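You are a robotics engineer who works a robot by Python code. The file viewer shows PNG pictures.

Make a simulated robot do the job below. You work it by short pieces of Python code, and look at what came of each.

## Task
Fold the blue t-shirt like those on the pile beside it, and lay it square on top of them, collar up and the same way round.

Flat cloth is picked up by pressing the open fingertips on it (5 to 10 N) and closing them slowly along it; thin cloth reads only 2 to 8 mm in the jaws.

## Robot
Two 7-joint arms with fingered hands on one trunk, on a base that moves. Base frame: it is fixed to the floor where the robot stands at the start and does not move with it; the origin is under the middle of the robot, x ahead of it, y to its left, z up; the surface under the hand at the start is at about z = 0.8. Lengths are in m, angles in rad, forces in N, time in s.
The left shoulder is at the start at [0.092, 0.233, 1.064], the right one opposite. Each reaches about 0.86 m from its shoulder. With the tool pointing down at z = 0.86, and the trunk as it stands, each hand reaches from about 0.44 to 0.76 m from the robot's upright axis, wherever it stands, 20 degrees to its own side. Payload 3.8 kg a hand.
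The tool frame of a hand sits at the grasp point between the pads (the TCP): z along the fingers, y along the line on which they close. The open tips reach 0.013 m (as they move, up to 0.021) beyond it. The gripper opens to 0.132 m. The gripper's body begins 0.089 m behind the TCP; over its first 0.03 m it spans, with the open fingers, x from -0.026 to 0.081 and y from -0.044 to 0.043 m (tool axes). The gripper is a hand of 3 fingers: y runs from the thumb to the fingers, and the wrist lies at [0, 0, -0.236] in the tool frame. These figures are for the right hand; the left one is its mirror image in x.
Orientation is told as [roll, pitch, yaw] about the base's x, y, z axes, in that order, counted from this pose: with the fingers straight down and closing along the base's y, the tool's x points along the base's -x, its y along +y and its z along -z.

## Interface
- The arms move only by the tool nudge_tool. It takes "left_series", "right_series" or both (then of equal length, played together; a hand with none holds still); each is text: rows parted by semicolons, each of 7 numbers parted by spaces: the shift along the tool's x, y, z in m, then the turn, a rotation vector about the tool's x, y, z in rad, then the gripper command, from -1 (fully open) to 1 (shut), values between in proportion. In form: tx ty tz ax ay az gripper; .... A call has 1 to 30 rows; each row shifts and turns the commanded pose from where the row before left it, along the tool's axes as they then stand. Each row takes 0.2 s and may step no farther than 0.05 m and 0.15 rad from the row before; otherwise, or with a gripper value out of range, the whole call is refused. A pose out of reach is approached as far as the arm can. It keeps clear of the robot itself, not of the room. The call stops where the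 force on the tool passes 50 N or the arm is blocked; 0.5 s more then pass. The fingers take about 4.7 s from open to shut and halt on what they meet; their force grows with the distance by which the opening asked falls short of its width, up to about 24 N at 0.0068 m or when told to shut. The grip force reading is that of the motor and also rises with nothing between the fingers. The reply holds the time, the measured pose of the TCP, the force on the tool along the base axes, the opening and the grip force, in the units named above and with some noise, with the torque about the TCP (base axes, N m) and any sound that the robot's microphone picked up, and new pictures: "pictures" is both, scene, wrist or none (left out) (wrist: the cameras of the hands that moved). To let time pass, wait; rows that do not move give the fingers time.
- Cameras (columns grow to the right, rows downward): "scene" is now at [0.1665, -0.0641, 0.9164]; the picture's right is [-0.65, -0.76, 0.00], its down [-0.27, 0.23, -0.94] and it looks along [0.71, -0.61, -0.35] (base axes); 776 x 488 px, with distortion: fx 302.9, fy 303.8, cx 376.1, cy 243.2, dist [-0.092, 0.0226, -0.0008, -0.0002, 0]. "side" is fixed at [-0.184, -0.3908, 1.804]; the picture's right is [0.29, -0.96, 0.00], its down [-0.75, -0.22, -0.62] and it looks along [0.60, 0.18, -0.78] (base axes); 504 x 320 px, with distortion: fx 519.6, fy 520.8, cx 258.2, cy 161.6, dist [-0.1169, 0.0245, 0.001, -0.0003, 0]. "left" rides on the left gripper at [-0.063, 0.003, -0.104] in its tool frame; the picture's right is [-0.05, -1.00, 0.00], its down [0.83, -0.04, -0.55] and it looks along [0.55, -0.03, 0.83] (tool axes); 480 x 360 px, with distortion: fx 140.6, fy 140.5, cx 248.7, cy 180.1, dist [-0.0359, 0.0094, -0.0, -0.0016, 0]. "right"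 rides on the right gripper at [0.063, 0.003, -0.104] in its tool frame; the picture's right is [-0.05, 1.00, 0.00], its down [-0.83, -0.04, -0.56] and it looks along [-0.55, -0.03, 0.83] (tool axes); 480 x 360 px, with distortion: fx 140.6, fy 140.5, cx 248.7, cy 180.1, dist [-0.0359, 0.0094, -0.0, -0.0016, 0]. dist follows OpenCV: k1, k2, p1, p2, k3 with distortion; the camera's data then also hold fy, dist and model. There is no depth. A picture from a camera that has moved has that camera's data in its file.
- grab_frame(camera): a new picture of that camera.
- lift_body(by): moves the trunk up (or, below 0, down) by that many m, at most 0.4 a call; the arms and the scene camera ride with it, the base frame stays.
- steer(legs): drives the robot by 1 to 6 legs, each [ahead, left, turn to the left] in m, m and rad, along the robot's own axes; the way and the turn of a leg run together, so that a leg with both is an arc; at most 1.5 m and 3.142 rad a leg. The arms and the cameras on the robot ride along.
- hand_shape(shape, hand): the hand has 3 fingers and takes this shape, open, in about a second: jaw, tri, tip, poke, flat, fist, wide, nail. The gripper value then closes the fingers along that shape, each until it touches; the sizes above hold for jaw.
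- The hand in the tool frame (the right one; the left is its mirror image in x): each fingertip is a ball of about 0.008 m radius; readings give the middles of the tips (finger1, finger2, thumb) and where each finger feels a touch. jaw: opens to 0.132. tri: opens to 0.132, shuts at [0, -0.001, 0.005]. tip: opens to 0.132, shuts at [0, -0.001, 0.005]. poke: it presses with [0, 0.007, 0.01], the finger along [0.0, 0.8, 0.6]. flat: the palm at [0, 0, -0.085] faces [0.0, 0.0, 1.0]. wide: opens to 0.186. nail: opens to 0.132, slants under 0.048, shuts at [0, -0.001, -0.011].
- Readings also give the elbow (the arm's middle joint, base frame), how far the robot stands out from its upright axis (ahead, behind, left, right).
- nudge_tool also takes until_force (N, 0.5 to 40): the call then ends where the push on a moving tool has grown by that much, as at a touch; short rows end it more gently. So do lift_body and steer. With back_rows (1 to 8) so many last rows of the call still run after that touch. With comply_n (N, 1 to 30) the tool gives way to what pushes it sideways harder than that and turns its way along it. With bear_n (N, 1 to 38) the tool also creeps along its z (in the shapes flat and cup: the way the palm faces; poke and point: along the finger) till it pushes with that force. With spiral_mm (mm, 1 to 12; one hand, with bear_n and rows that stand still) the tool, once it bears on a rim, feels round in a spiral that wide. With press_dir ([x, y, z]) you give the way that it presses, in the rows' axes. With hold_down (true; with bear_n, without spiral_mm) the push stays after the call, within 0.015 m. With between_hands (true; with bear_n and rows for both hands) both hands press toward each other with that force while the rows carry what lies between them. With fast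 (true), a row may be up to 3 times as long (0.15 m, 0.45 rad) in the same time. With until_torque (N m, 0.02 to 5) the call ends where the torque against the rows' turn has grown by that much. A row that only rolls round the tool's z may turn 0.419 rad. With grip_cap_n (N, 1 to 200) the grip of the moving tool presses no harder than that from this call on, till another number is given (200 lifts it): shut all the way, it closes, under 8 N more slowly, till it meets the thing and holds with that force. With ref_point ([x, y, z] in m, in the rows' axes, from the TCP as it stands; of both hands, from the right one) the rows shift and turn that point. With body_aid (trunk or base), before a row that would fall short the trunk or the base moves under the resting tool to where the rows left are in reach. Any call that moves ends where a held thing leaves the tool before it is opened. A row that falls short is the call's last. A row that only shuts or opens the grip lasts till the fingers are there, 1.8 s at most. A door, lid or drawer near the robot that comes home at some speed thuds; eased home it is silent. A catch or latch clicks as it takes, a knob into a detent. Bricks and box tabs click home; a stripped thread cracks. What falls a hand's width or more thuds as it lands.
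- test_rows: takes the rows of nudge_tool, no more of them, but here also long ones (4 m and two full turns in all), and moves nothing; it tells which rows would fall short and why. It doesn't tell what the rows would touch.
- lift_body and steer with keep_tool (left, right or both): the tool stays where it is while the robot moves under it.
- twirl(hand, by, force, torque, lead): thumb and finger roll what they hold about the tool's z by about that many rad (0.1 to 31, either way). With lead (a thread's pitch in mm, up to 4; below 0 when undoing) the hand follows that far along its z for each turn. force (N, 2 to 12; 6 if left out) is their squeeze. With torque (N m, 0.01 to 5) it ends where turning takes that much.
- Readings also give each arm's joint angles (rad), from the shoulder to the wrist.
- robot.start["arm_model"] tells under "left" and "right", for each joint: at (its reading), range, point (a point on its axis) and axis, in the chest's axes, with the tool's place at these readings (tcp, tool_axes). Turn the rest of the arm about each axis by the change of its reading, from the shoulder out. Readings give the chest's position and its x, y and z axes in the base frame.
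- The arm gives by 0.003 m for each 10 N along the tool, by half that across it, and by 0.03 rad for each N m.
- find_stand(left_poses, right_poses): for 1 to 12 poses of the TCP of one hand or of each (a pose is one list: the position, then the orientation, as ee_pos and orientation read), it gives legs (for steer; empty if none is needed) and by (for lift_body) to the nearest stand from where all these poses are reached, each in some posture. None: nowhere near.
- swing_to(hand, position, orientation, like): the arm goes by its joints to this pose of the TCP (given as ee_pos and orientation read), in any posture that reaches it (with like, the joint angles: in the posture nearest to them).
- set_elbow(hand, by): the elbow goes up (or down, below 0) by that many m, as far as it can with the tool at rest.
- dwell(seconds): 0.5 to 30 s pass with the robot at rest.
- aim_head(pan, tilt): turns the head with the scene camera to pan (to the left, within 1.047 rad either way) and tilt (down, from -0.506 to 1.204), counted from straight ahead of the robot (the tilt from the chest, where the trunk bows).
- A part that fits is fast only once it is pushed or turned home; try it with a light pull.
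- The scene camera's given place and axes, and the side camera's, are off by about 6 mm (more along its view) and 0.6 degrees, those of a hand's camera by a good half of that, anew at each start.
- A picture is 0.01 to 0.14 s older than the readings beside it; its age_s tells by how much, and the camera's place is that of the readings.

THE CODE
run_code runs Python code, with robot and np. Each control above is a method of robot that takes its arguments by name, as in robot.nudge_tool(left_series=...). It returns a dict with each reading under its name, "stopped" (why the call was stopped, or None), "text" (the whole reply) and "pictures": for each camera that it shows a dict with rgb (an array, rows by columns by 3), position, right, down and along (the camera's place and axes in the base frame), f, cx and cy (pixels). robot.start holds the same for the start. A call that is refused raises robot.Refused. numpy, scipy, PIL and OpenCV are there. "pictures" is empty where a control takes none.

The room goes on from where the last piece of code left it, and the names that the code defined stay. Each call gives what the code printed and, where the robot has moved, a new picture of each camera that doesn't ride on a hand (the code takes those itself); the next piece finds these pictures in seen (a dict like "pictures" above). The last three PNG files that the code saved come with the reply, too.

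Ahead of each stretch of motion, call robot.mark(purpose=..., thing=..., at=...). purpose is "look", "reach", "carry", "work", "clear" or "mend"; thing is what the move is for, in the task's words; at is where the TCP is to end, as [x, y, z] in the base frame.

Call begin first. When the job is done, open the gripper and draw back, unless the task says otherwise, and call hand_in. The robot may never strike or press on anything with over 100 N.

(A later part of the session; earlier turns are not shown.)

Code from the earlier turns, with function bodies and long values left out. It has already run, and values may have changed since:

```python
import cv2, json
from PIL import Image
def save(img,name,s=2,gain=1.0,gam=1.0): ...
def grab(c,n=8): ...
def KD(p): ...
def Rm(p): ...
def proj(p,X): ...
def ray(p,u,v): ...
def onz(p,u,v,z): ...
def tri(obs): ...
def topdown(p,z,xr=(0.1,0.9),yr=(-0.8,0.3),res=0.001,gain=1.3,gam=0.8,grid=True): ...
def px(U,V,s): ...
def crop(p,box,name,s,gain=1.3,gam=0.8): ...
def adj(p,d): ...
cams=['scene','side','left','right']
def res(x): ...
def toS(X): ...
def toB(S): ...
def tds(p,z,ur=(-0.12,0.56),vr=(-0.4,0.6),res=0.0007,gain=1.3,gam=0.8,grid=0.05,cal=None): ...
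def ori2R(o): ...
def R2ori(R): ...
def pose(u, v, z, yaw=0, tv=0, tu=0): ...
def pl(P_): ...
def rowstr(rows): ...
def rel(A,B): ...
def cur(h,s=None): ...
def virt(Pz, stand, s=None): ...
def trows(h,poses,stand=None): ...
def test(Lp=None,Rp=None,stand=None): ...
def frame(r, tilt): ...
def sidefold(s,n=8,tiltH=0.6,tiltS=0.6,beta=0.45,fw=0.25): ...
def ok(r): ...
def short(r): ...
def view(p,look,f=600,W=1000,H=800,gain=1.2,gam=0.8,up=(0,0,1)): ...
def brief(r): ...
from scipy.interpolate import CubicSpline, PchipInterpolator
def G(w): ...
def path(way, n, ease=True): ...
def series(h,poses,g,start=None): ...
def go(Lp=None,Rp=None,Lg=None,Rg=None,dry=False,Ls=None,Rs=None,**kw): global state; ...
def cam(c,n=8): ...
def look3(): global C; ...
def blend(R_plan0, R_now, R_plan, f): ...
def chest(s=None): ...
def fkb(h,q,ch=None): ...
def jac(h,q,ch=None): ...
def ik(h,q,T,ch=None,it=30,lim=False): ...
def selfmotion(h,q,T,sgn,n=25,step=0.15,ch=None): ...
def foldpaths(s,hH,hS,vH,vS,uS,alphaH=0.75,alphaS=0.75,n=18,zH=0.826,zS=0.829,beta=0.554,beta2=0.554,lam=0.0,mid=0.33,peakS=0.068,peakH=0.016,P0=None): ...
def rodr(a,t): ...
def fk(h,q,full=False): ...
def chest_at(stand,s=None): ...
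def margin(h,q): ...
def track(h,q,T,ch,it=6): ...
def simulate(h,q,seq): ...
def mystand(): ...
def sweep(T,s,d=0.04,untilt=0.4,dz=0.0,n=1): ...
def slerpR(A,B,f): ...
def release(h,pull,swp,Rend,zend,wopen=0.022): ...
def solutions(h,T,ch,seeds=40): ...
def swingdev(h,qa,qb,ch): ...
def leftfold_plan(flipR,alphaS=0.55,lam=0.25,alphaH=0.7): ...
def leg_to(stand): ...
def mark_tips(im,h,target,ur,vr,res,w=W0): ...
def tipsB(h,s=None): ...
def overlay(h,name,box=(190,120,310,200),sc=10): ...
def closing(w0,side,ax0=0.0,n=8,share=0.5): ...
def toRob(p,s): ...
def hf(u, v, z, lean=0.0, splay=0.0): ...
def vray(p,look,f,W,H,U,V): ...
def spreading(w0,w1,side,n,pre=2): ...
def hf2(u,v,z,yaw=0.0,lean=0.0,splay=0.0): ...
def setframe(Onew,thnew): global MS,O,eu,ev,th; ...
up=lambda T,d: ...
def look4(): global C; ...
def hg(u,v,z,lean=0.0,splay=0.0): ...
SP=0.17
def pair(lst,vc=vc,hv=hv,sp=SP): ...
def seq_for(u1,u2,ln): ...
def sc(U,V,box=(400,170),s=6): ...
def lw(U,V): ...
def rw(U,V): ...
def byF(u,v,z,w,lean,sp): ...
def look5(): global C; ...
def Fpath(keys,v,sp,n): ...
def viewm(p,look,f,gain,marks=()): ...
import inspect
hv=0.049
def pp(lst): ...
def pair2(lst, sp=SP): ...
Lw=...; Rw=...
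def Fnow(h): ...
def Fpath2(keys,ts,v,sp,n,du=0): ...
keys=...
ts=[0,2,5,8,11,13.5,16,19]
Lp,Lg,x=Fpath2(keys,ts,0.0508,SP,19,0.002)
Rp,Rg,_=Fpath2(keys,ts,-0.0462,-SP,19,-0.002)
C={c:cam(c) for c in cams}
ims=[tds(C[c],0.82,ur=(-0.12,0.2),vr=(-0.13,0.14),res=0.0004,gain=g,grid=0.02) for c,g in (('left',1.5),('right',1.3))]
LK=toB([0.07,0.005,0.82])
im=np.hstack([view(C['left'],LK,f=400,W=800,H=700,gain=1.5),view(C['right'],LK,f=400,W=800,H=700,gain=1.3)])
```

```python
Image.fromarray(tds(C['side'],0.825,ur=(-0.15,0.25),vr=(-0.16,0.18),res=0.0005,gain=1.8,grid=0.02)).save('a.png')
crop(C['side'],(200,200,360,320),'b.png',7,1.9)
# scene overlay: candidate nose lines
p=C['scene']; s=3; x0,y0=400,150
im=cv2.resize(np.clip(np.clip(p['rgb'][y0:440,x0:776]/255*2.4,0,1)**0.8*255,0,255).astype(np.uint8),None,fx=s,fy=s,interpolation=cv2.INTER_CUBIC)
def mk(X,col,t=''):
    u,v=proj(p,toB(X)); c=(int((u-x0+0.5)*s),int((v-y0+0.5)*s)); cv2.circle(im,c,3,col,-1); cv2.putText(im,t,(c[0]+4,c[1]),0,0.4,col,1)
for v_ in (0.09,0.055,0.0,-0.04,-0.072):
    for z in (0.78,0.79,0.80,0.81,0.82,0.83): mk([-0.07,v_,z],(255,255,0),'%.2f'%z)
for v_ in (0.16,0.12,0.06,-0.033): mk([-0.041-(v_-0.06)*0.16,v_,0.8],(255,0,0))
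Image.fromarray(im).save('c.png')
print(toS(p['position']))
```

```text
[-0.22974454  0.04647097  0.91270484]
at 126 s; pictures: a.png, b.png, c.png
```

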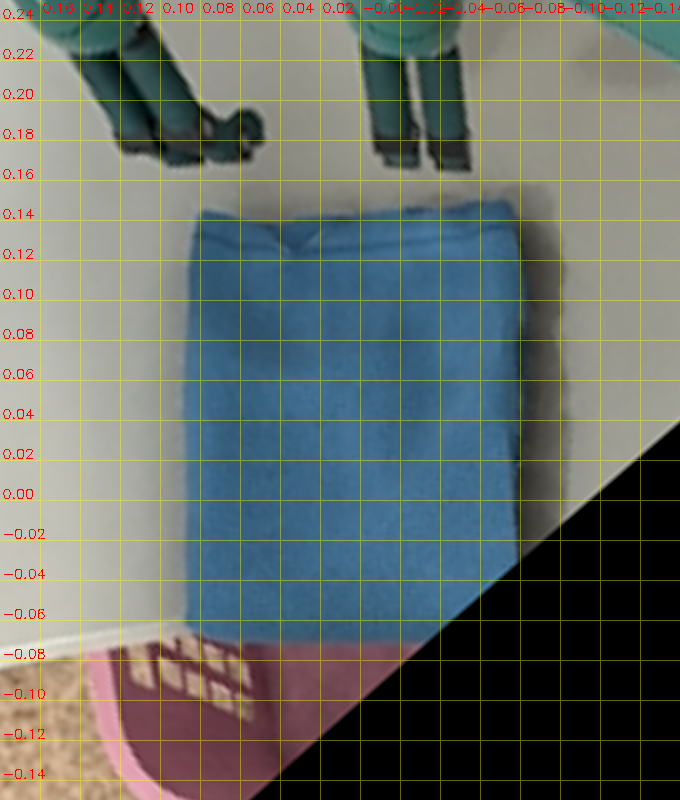

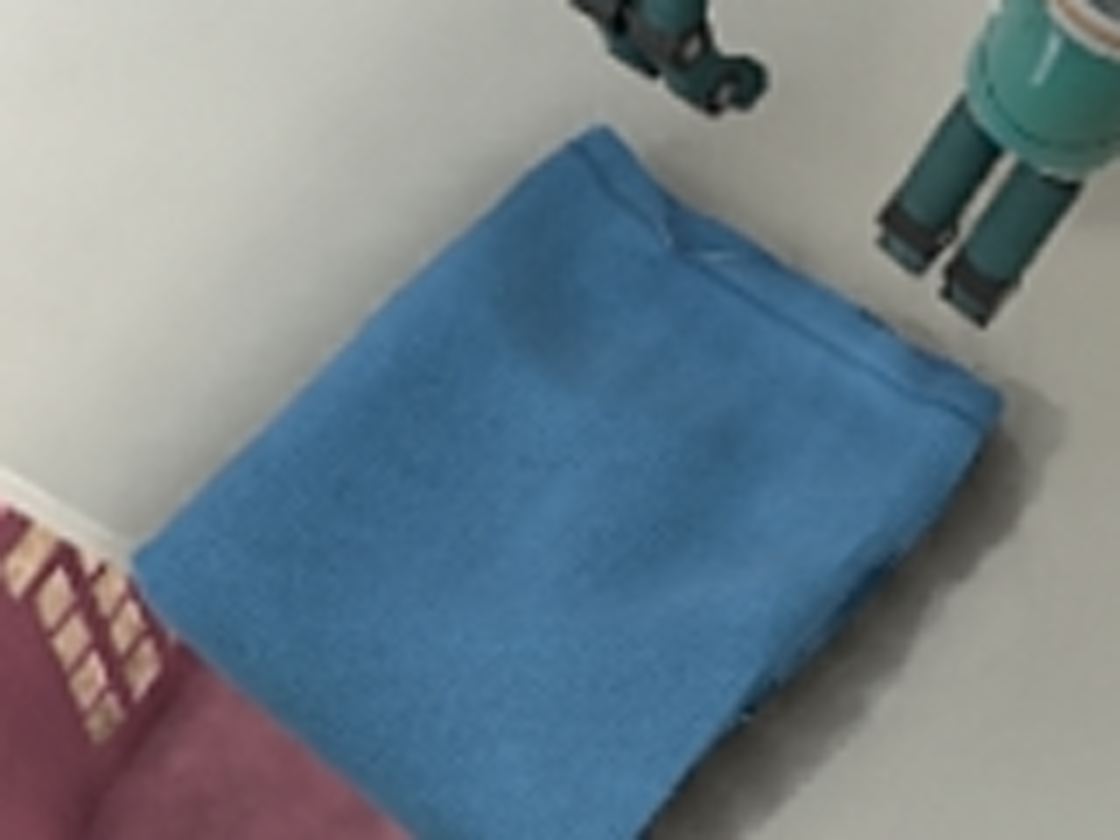

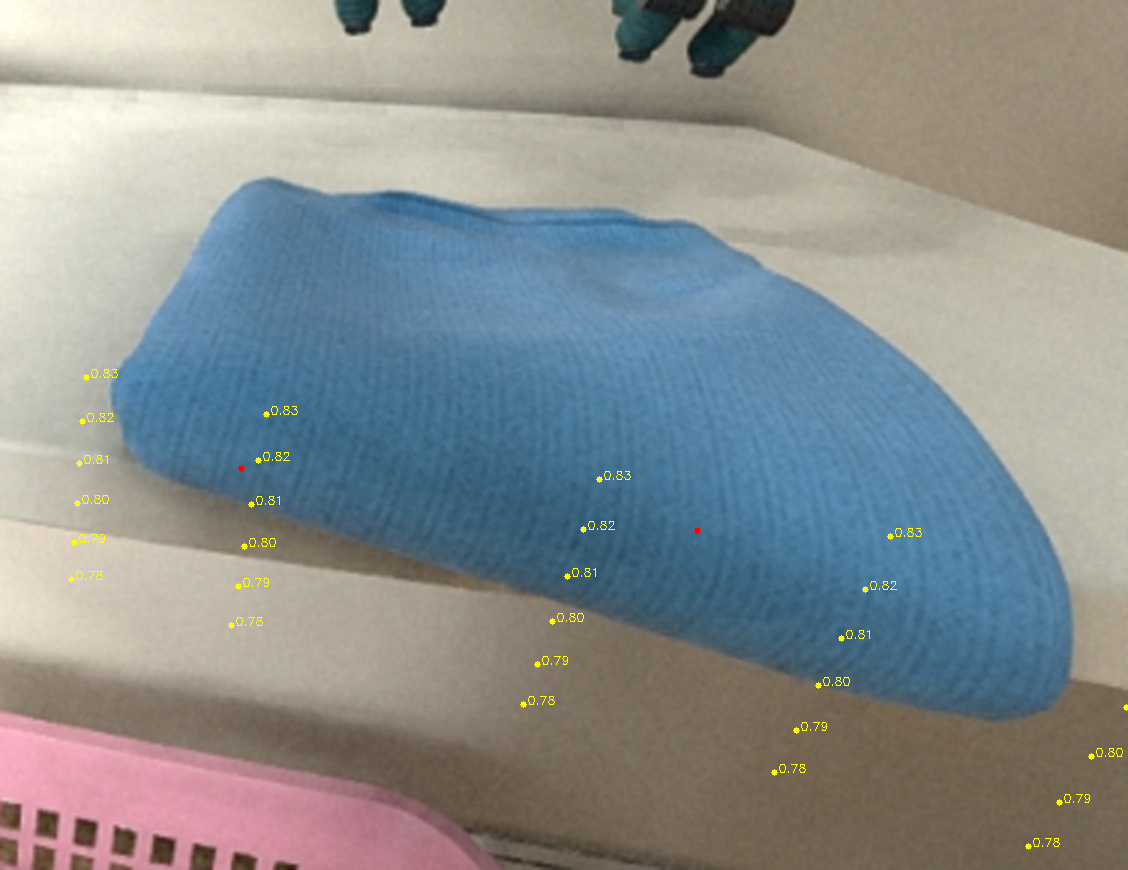

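```python
vL,vR=0.055,-0.043
keysA=[(-0.05,0.89,0.056,0.15),(-0.085,0.86,0.068,0.45),(-0.094,0.815,0.075,0.75),(-0.082,0.788,0.075,0.9),(-0.056,0.786,0.075,0.92)]
Lw=[byF(u,vL,z,w,l,SP) for u,z,w,l in keysA]; Rw=[byF(u,vR,z,w,l,-SP) for u,z,w,l in keysA]
for su in (-0.5,-0.55,-0.58,-0.611):
    print(su,short(test(Lw,Rw,(su,0.006,-0.004))))
print([np.round(toS(p[0]),3) for p in Lw])
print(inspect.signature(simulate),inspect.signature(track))
```

```text
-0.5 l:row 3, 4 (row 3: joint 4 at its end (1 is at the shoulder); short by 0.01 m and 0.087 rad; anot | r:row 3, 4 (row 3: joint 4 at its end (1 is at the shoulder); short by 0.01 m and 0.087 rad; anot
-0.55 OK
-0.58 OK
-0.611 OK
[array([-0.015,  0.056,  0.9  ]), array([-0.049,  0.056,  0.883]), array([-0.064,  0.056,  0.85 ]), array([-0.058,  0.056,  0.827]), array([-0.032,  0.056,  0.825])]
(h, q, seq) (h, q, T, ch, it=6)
at 126 s; pictures: scene, side
```

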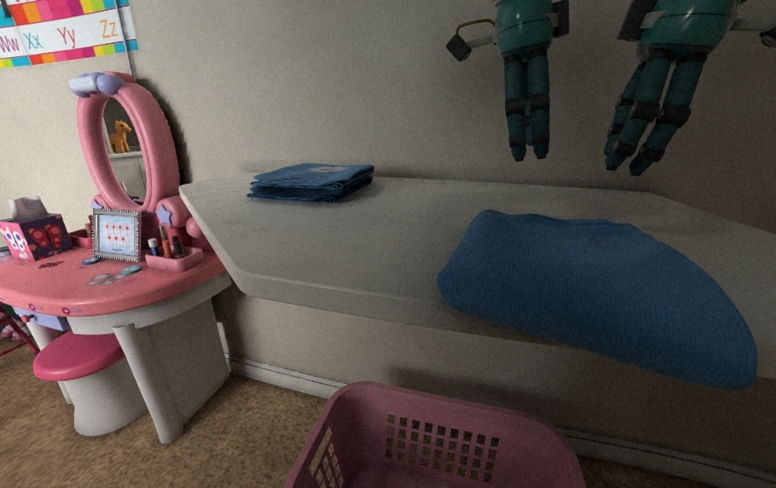

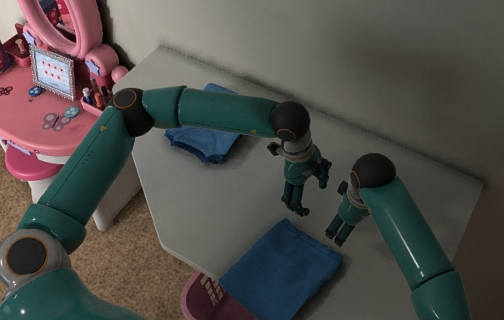

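```python
leg=leg_to((-0.605,0.009,-0.004)); print(leg)
robot.mark(purpose='reach',thing='fold of the blue t-shirt',at=[float(x) for x in Lw[-1][0]])
state=robot.steer(legs=[leg]); brief(state)
C0={c:cam(c) for c in cams}
fl,fr_=Fnow('left'),Fnow('right'); print(fl,fr_)
def Fpath3(keys,ts,sp,n):
    # keys (u,v,z,w,lean)
    keys=np.array(keys,float); x=PchipInterpolator(np.array(ts,float)/ts[-1],keys)(np.arange(1,n+1)/n)
    return [byF(u,v,z,w,l,sp) for u,v,z,w,l in x],[G(w) if w>0.002 else 1.0 for u,v,z,w,l in x],x
ts=[0,4,7.5,10.5,14]
def K(f,v): return [(f[0],f[1],f[2],0.056,0.15),(-0.086,v,0.862,0.068,0.45),(-0.096,v,0.815,0.075,0.75),(-0.085,v,0.785,0.075,0.9),(-0.058,v,0.783,0.075,0.92)]
Lp,Lg,x=Fpath3(K(fl,vL),ts,SP,14); Rp,Rg,_=Fpath3(K(fr_,vR),ts,-SP,14)
print(np.round(x,3))
r=go(Lp,Rp,Lg,Rg)
LK=toB([-0.05,0.006,0.81]); look5()
for h in ['left','right']: print(h,np.round(toS(tipsB(h)),4))
```

```text
[-0.1922185239298675, 0.0004897135917663281, 0.0035740194992094354]
left S [-0.0076  0.0548  0.9012] z-axis [ 0.15 -0.17 -0.97] y-axis [-0.99 -0.   -0.15] F [-0.1  0.4  0.1] w 0.0552 gf 0.1
right S [-0.0105 -0.0448  0.9004] z-axis [ 0.14  0.17 -0.97] y-axis [-0.99 -0.   -0.15] F [-0.6  0.3 -0.5] w 0.0556 gf 0.0
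t 127.9 stopped None stand [-0.605  0.006] -0.003 chest [-0.2413, -0.0305, 1.0493]
[-0.04167994  0.05375142  0.89151138] [-0.04542414 -0.04407105  0.89029673]
[[-0.056  0.054  0.886  0.059  0.221]
 [-0.069  0.055  0.879  0.063  0.295]
 [-0.079  0.055  0.871  0.065  0.371]
 [-0.086  0.055  0.862  0.068  0.45 ]
 [-0.09   0.055  0.85   0.071  0.538]
 [-0.094  0.055  0.836  0.073  0.631]
 [-0.096  0.055  0.821  0.075  0.715]
 [-0.096  0.055  0.809  0.075  0.782]
 [-0.092  0.055  0.796  0.075  0.845]
 [-0.088  0.055  0.787  0.075  0.89 ]
 [-0.082  0.055  0.784  0.075  0.905]
 [-0.076  0.055  0.784  0.075  0.913]
 [-0.067  0.055  0.783  0.075  0.918]
 [-0.058  0.055  0.783  0.075  0.92 ]]
left S [-0.034   0.0556  0.8221] z-axis [ 0.79 -0.17 -0.59] y-axis [-0.6  0.  -0.8] F [ 0.2 -0.  -0.3] w 0.073 gf 0.1
right S [-0.0342 -0.0437  0.8224] z-axis [ 0.78  0.17 -0.6 ] y-axis [-0.61  0.   -0.8 ] F [-0.4  0.9 -0.8] w 0.073 gf 0.1
t 131.2 stopped None stand [-0.605  0.006] -0.003 chest [-0.241, -0.0304, 1.0487]
left [[-0.0553  0.0667  0.7821]
 [-0.0587  0.0429  0.7846]
 [-0.0033  0.0551  0.8564]]
right [[-0.0553 -0.0541  0.782 ]
 [-0.0594 -0.0309  0.7851]
 [-0.0037 -0.0427  0.8562]]
at 131 s; pictures: scene, side, a.png, b.png, c.png
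```

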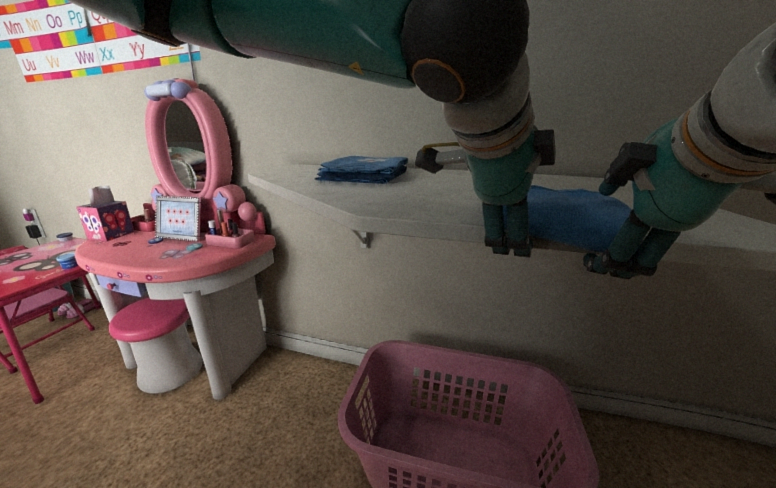

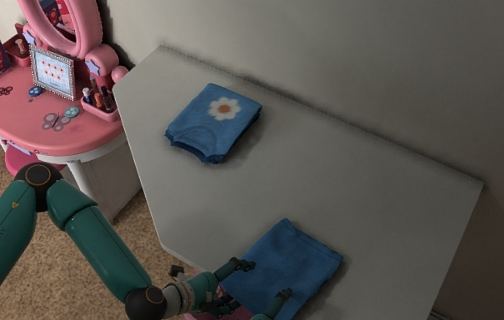

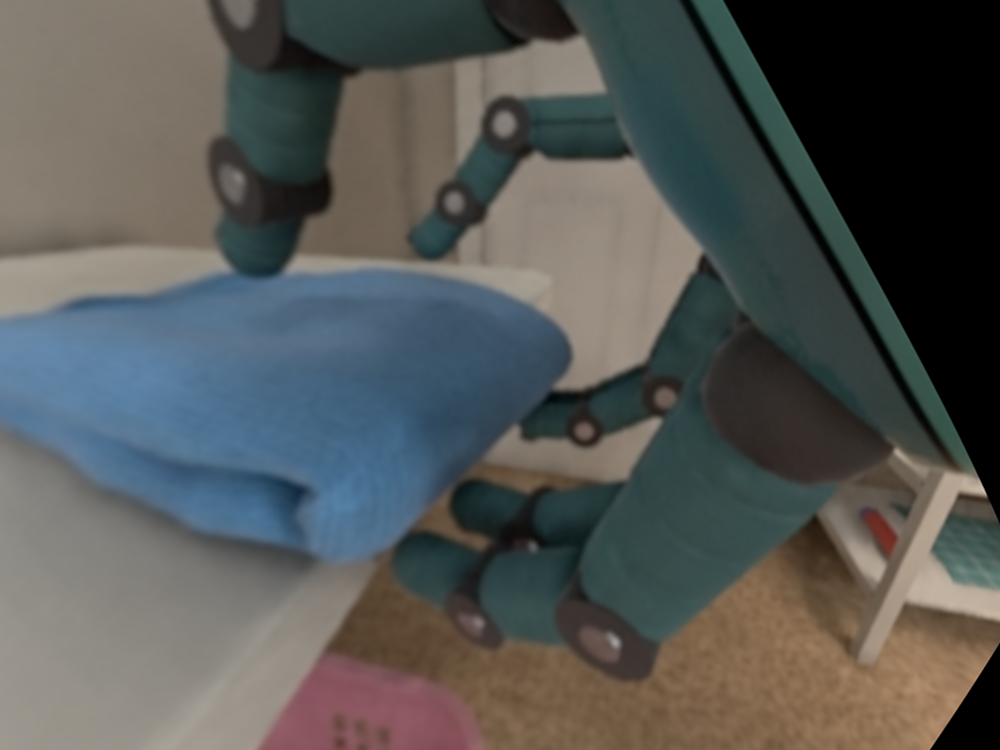

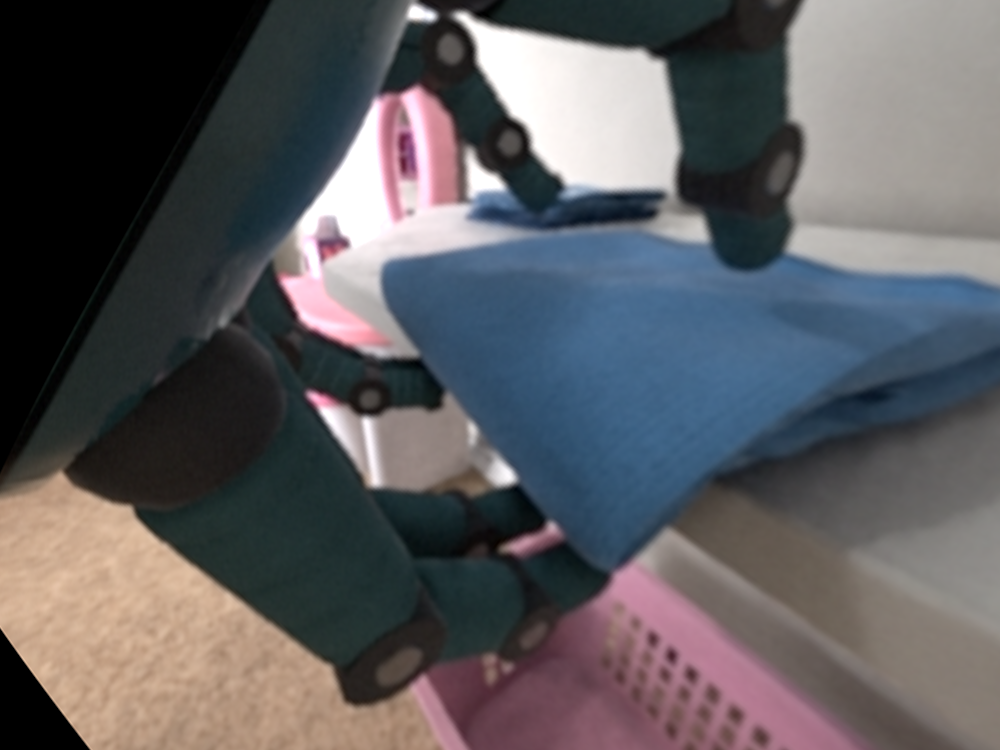

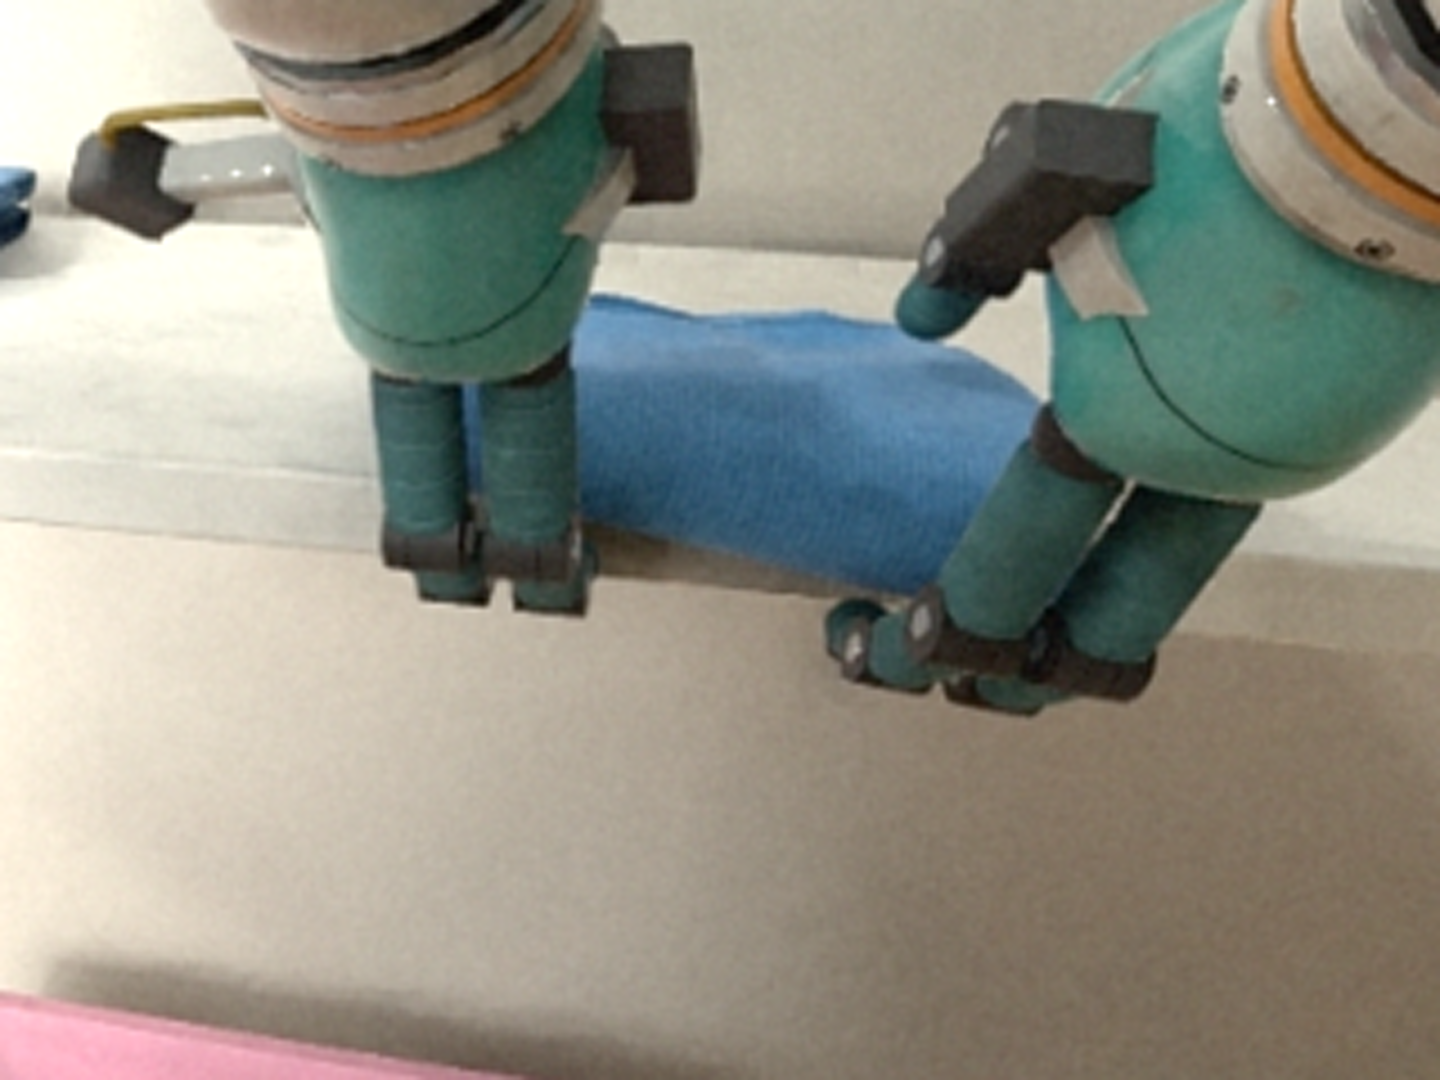

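```python
def elev(p,v,ur=(-0.10,0.02),zr=(0.76,0.87),res=0.0002,gain=1.5,tips=()):
    us=np.arange(ur[0],ur[1],res); zs=np.arange(zr[1],zr[0],-res)
    Z,U=np.meshgrid(zs,us,indexing='ij')
    uv=proj(p,toB(np.stack([U,np.full_like(U,v),Z],-1))).astype(np.float32)
    im=cv2.remap(p['rgb'].astype(np.float32),uv[...,0],uv[...,1],cv2.INTER_CUBIC)
    im=np.clip(np.clip(im/255*gain,0,1)**0.8*255,0,255).astype(np.uint8); ov=im.copy()
    for x in np.arange(np.ceil(ur[0]/0.01)*0.01,ur[1],0.01):
        c=int((x-ur[0])/res); cv2.line(ov,(c,0),(c,im.shape[0]),(255,255,0),1)
        for a in (im,ov): cv2.putText(a,'%.2f'%x,(c+1,12),0,0.4,(255,0,0),1)
    for z in np.arange(np.ceil(zr[0]/0.01)*0.01,zr[1],0.01):
        r=int((zr[1]-z)/res); cv2.line(ov,(0,r),(im.shape[1],r),(255,255,0),1)
        for a in (im,ov): cv2.putText(a,'%.2f'%z,(1,r-2),0,0.4,(255,0,0),1)
    im=cv2.addWeighted(im,0.65,ov,0.35,0)
    for t in tips: cv2.circle(im,(int((t[0]-ur[0])/res),int((zr[1]-t[2])/res)),int(0.008/res),(255,0,0),1)
    return im
tl,tr=toS(tipsB('left')),toS(tipsB('right'))
a=np.hstack([elev(C['left'],0.088,tips=[]),elev(C['left'],0.067,tips=[tl[0]]),elev(C['left'],-0.031,tips=[tr[1]])])
b=np.hstack([elev(C['right'],-0.077,gain=1.3),elev(C['right'],-0.054,gain=1.3,tips=[tr[0]]),elev(C['right'],0.043,gain=1.3,tips=[tl[1]])])
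Image.fromarray(np.vstack([a,b])).save('a.png')
print(toS(C['left']['position']),toS(C['right']['position']),toS(C['side']['position']))
```

```text
[-0.11125108  0.13755059  0.87405521] [-0.11292688 -0.12088724  0.87413515] [-0.35636631 -0.29455289  1.80480202]
at 131 s; pictures: a.png
```

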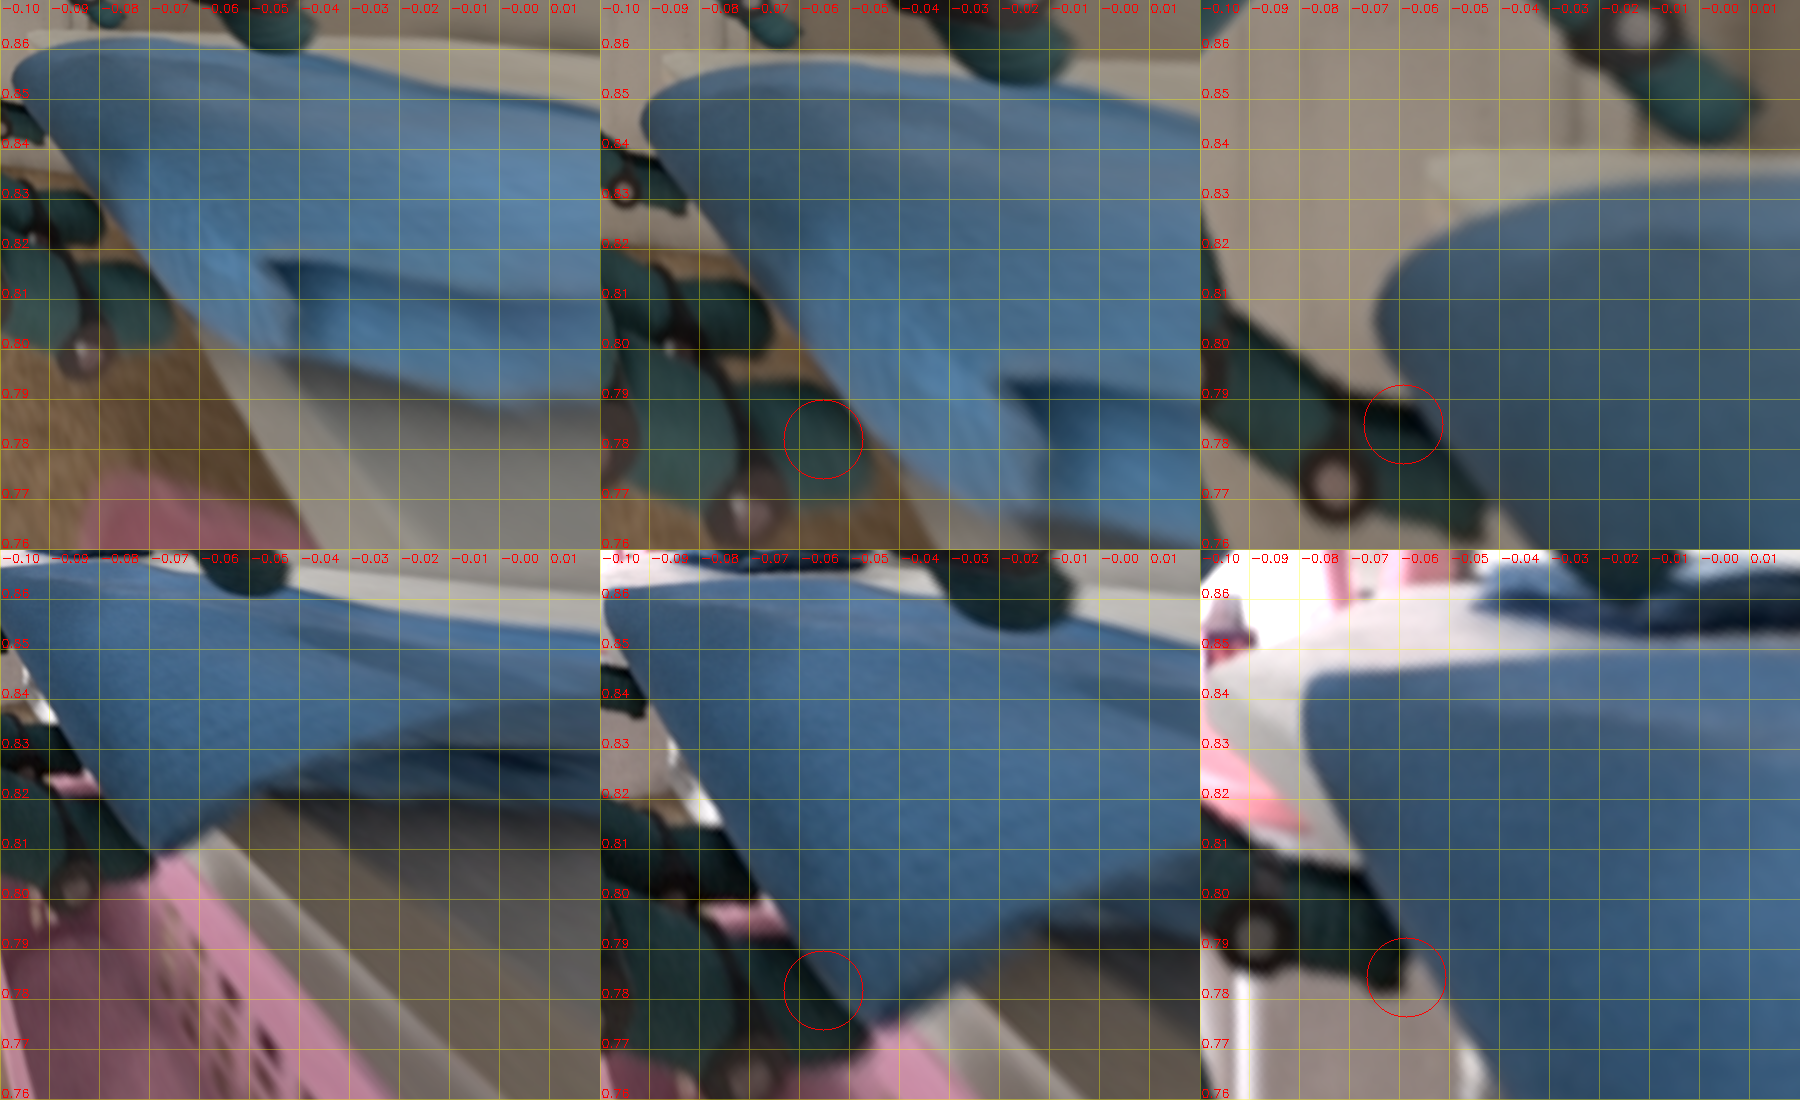

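```python
fl,fr_=Fnow('left'),Fnow('right')
kL=[(fl[0],vL,fl[2],0.073,0.92),(-0.056,vL,0.798,0.067,0.92),(-0.0535,vL,0.8105,0.061,0.92),(-0.046,vL,0.814,0.056,0.92),(-0.035,vL,0.814,0.05,0.92)]
kR=[(fr_[0],vR,fr_[2],0.073,0.92),(-0.046,vR,0.787,0.067,0.92),(-0.041,vR,0.799,0.061,0.92),(-0.039,vR,0.809,0.056,0.92),(-0.036,vR,0.814,0.05,0.92)]
ts=[0,2.5,5,7,10]
Lp,Lg,x=Fpath3(kL,ts,SP,10); Rp,Rg,_=Fpath3(kR,ts,-SP,10)
robot.mark(purpose='reach',thing='fold of the blue t-shirt',at=[float(x) for x in Lp[-1][0]])
r=go(Lp,Rp,Lg,Rg,until_force=6)
look5()
tl,tr=toS(tipsB('left')),toS(tipsB('right')); print(np.round(tl,4),np.round(tr,4))
a=np.hstack([elev(C['left'],0.088,tips=[]),elev(C['left'],0.067,tips=[tl[0]]),elev(C['left'],-0.031,tips=[tr[1]])])
b=np.hstack([elev(C['right'],-0.077,gain=1.3),elev(C['right'],-0.054,gain=1.3,tips=[tr[0]]),elev(C['right'],0.043,gain=1.3,tips=[tl[1]])])
Image.fromarray(np.vstack([a,b])).save('c.png')
```

```text
left S [-0.0191  0.0559  0.8427] z-axis [ 0.78 -0.17 -0.6 ] y-axis [-0.61 -0.   -0.79] F [ 0.   0.1 -0.3] w 0.0494 gf 0.1
right S [-0.02   -0.0443  0.8429] z-axis [ 0.78  0.17 -0.59] y-axis [-0.6  -0.01 -0.8 ] F [-0.5  1.  -1. ] w 0.0504 gf 0.0
t 133.7 stopped None stand [-0.605  0.006] -0.003 chest [-0.2412, -0.0304, 1.0492]
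[[-0.0346  0.0669  0.8122]
 [-0.0371  0.0436  0.8147]
 [ 0.0049  0.0557  0.8671]] [[-0.0341 -0.0551  0.8127]
 [-0.0378 -0.032   0.8152]
 [ 0.0038 -0.0432  0.8676]]
at 134 s; pictures: scene, side, a.png, b.png, c.png
```

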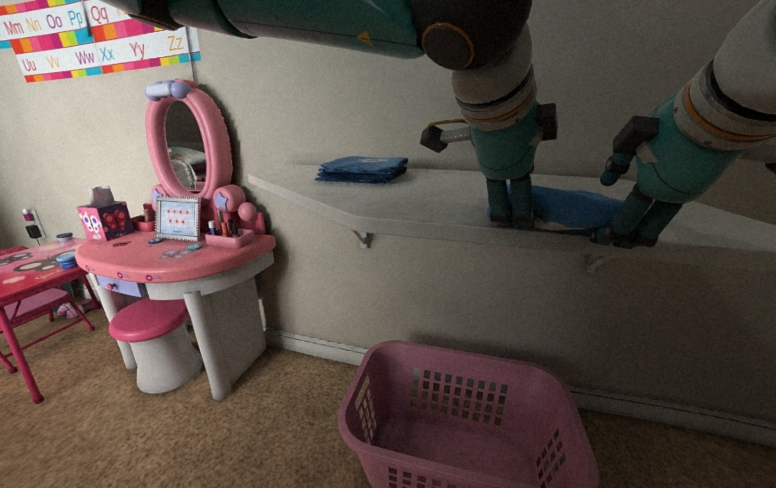

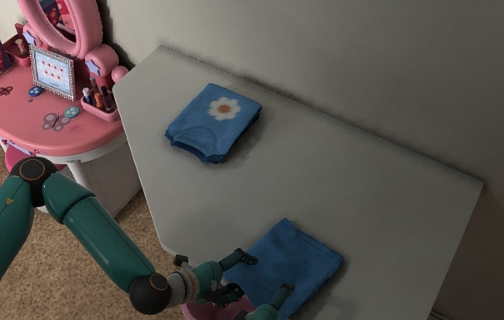

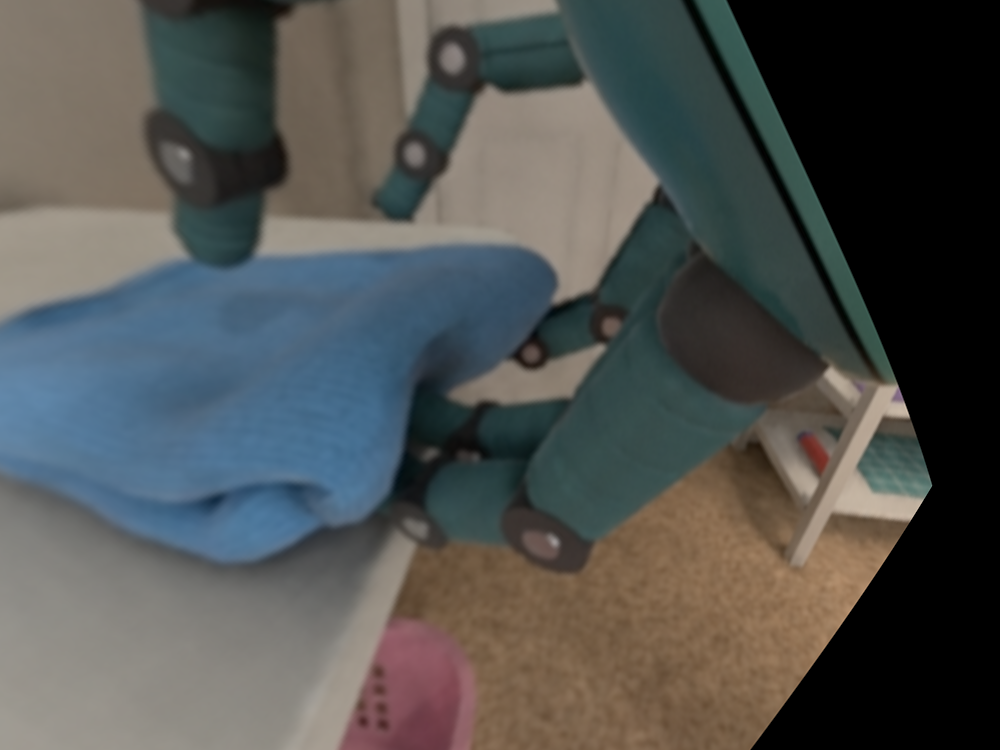

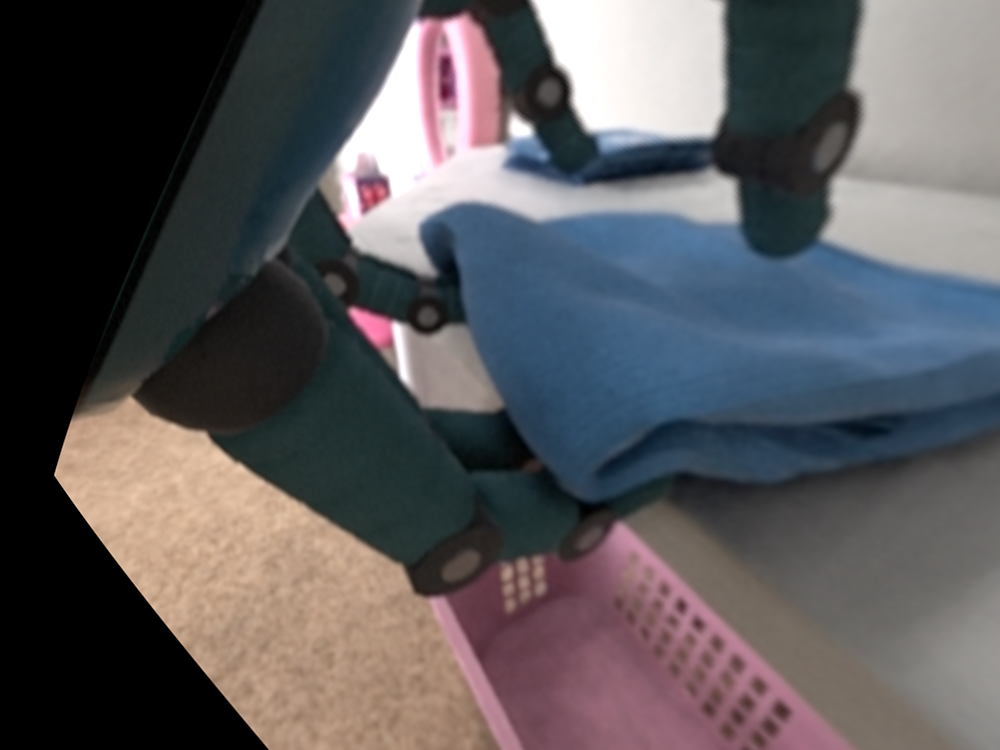

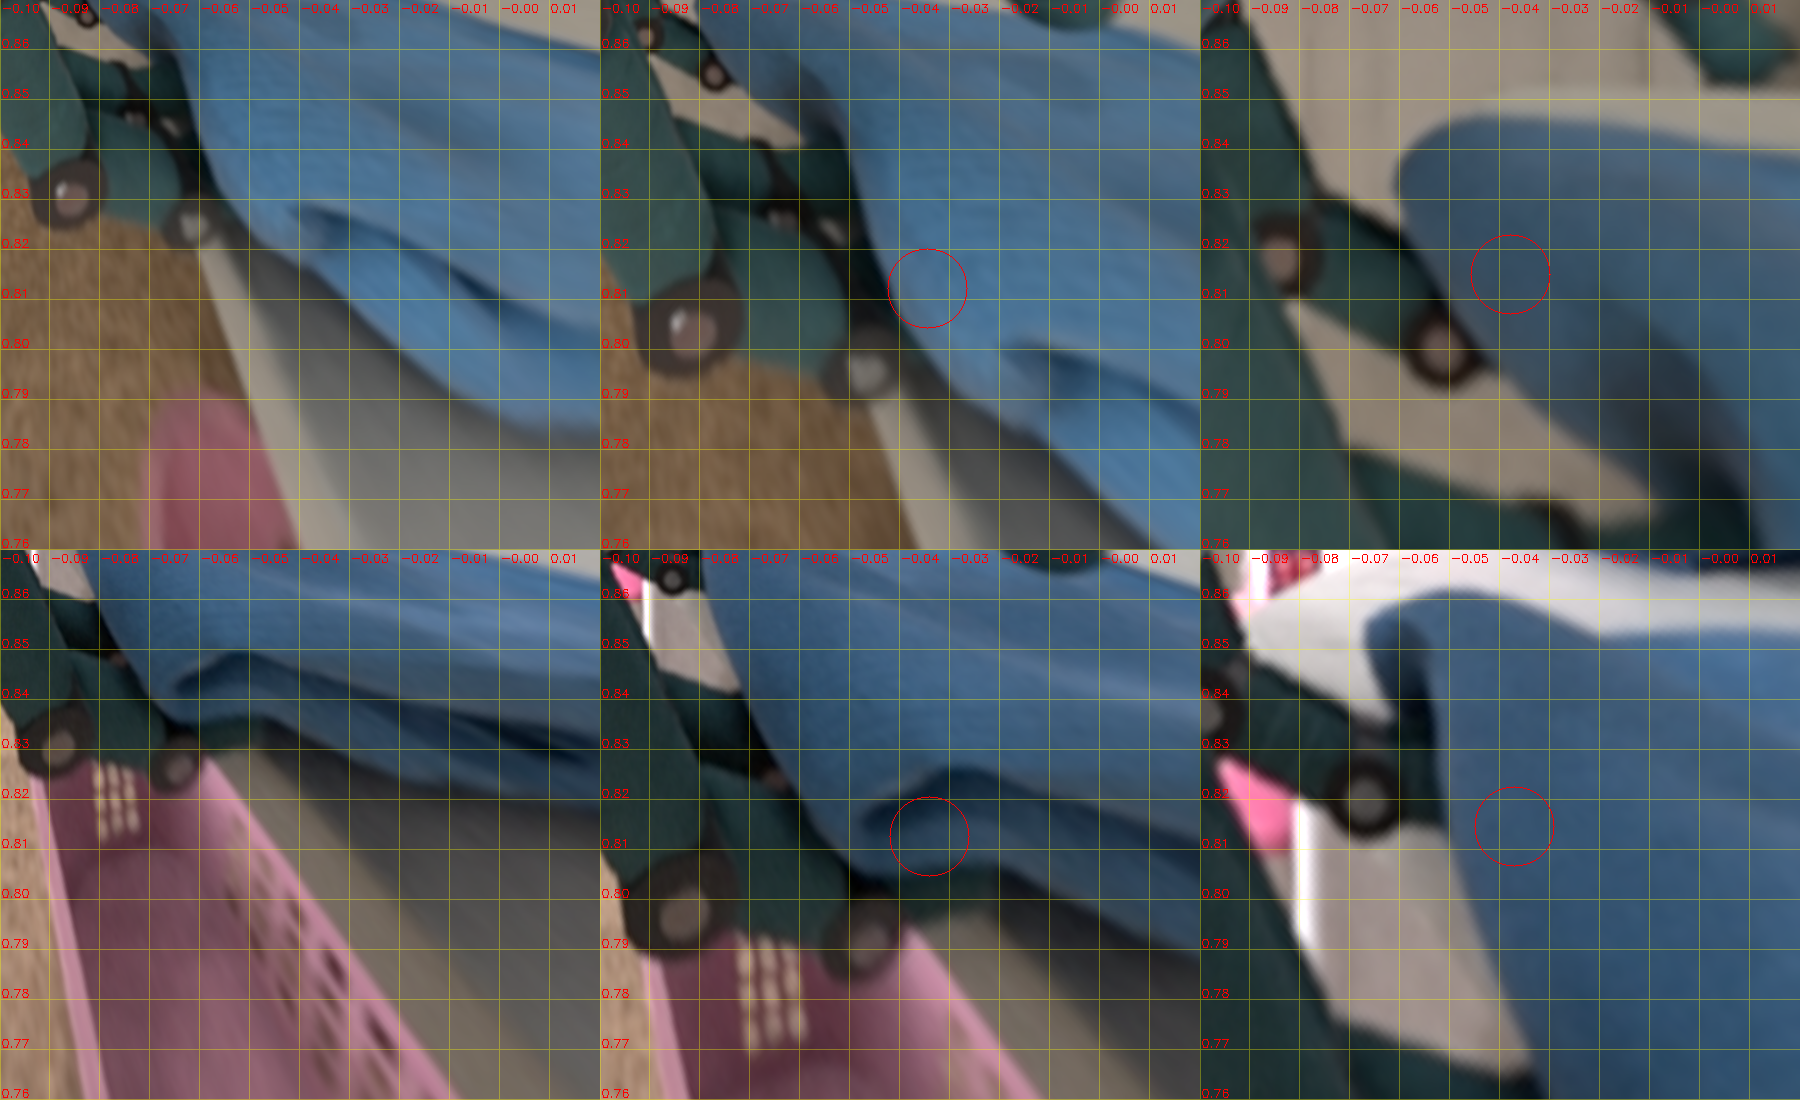

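```python
fl,fr_=Fnow('left'),Fnow('right'); print(fl,fr_)
kL=[(-0.035,vL,0.814,0.05,0.92),(-0.034,vL,0.815,0.025,0.92),(-0.033,vL,0.817,0.0,0.92)]
kR=[(-0.036,vR,0.814,0.05,0.92),(-0.037,vR,0.815,0.025,0.92),(-0.038,vR,0.817,0.0,0.92)]
Lp,Lg,x=Fpath3(kL,[0,1,2],SP,10); Rp,Rg,_=Fpath3(kR,[0,1,2],-SP,10)
Lp+=[Lp[-1]]*2; Rp+=[Rp[-1]]*2; Lg+=[1]*2; Rg+=[1]*2
robot.mark(purpose='reach',thing='fold of the blue t-shirt',at=[float(x) for x in Lp[-1][0]])
r=go(Lp,Rp,Lg,Rg,grip_cap_n=12)
look5()
tl,tr=toS(tipsB('left')),toS(tipsB('right')); print(np.round(tl,4),np.round(tr,4))
a=np.hstack([elev(C['left'],0.088,tips=[]),elev(C['left'],0.067,tips=[tl[0]]),elev(C['left'],-0.031,tips=[tr[1]])])
b=np.hstack([elev(C['right'],-0.077,gain=1.3),elev(C['right'],-0.054,gain=1.3,tips=[tr[0]]),elev(C['right'],0.043,gain=1.3,tips=[tl[1]])])
Image.fromarray(np.vstack([a,b])).save('c.png')
```

```text
[-0.03583455  0.05527053  0.81345615] [-0.03595009 -0.04358189  0.81393176]
left S [-0.032   0.0559  0.8268] z-axis [ 0.79 -0.17 -0.6 ] y-axis [-0.6  0.  -0.8] F [ 0.3 -0.4 -0.5] w 0.0 gf 8.0
right S [-0.0373 -0.0431  0.8258] z-axis [ 0.78  0.17 -0.6 ] y-axis [-0.61  0.01 -0.8 ] F [-0.3  1.3 -0.8] w 0.0148 gf 12.1
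t 137.2 stopped None stand [-0.605  0.006] -0.003 chest [-0.241, -0.0304, 1.0489]
[[-0.0317  0.067   0.8137]
 [-0.0335  0.0431  0.8168]
 [-0.0179  0.0554  0.8354]] [[-0.0387 -0.054   0.8133]
 [-0.0433 -0.0313  0.8159]
 [-0.0287 -0.043   0.8345]]
at 138 s; pictures: scene, side, a.png, b.png, c.png
```

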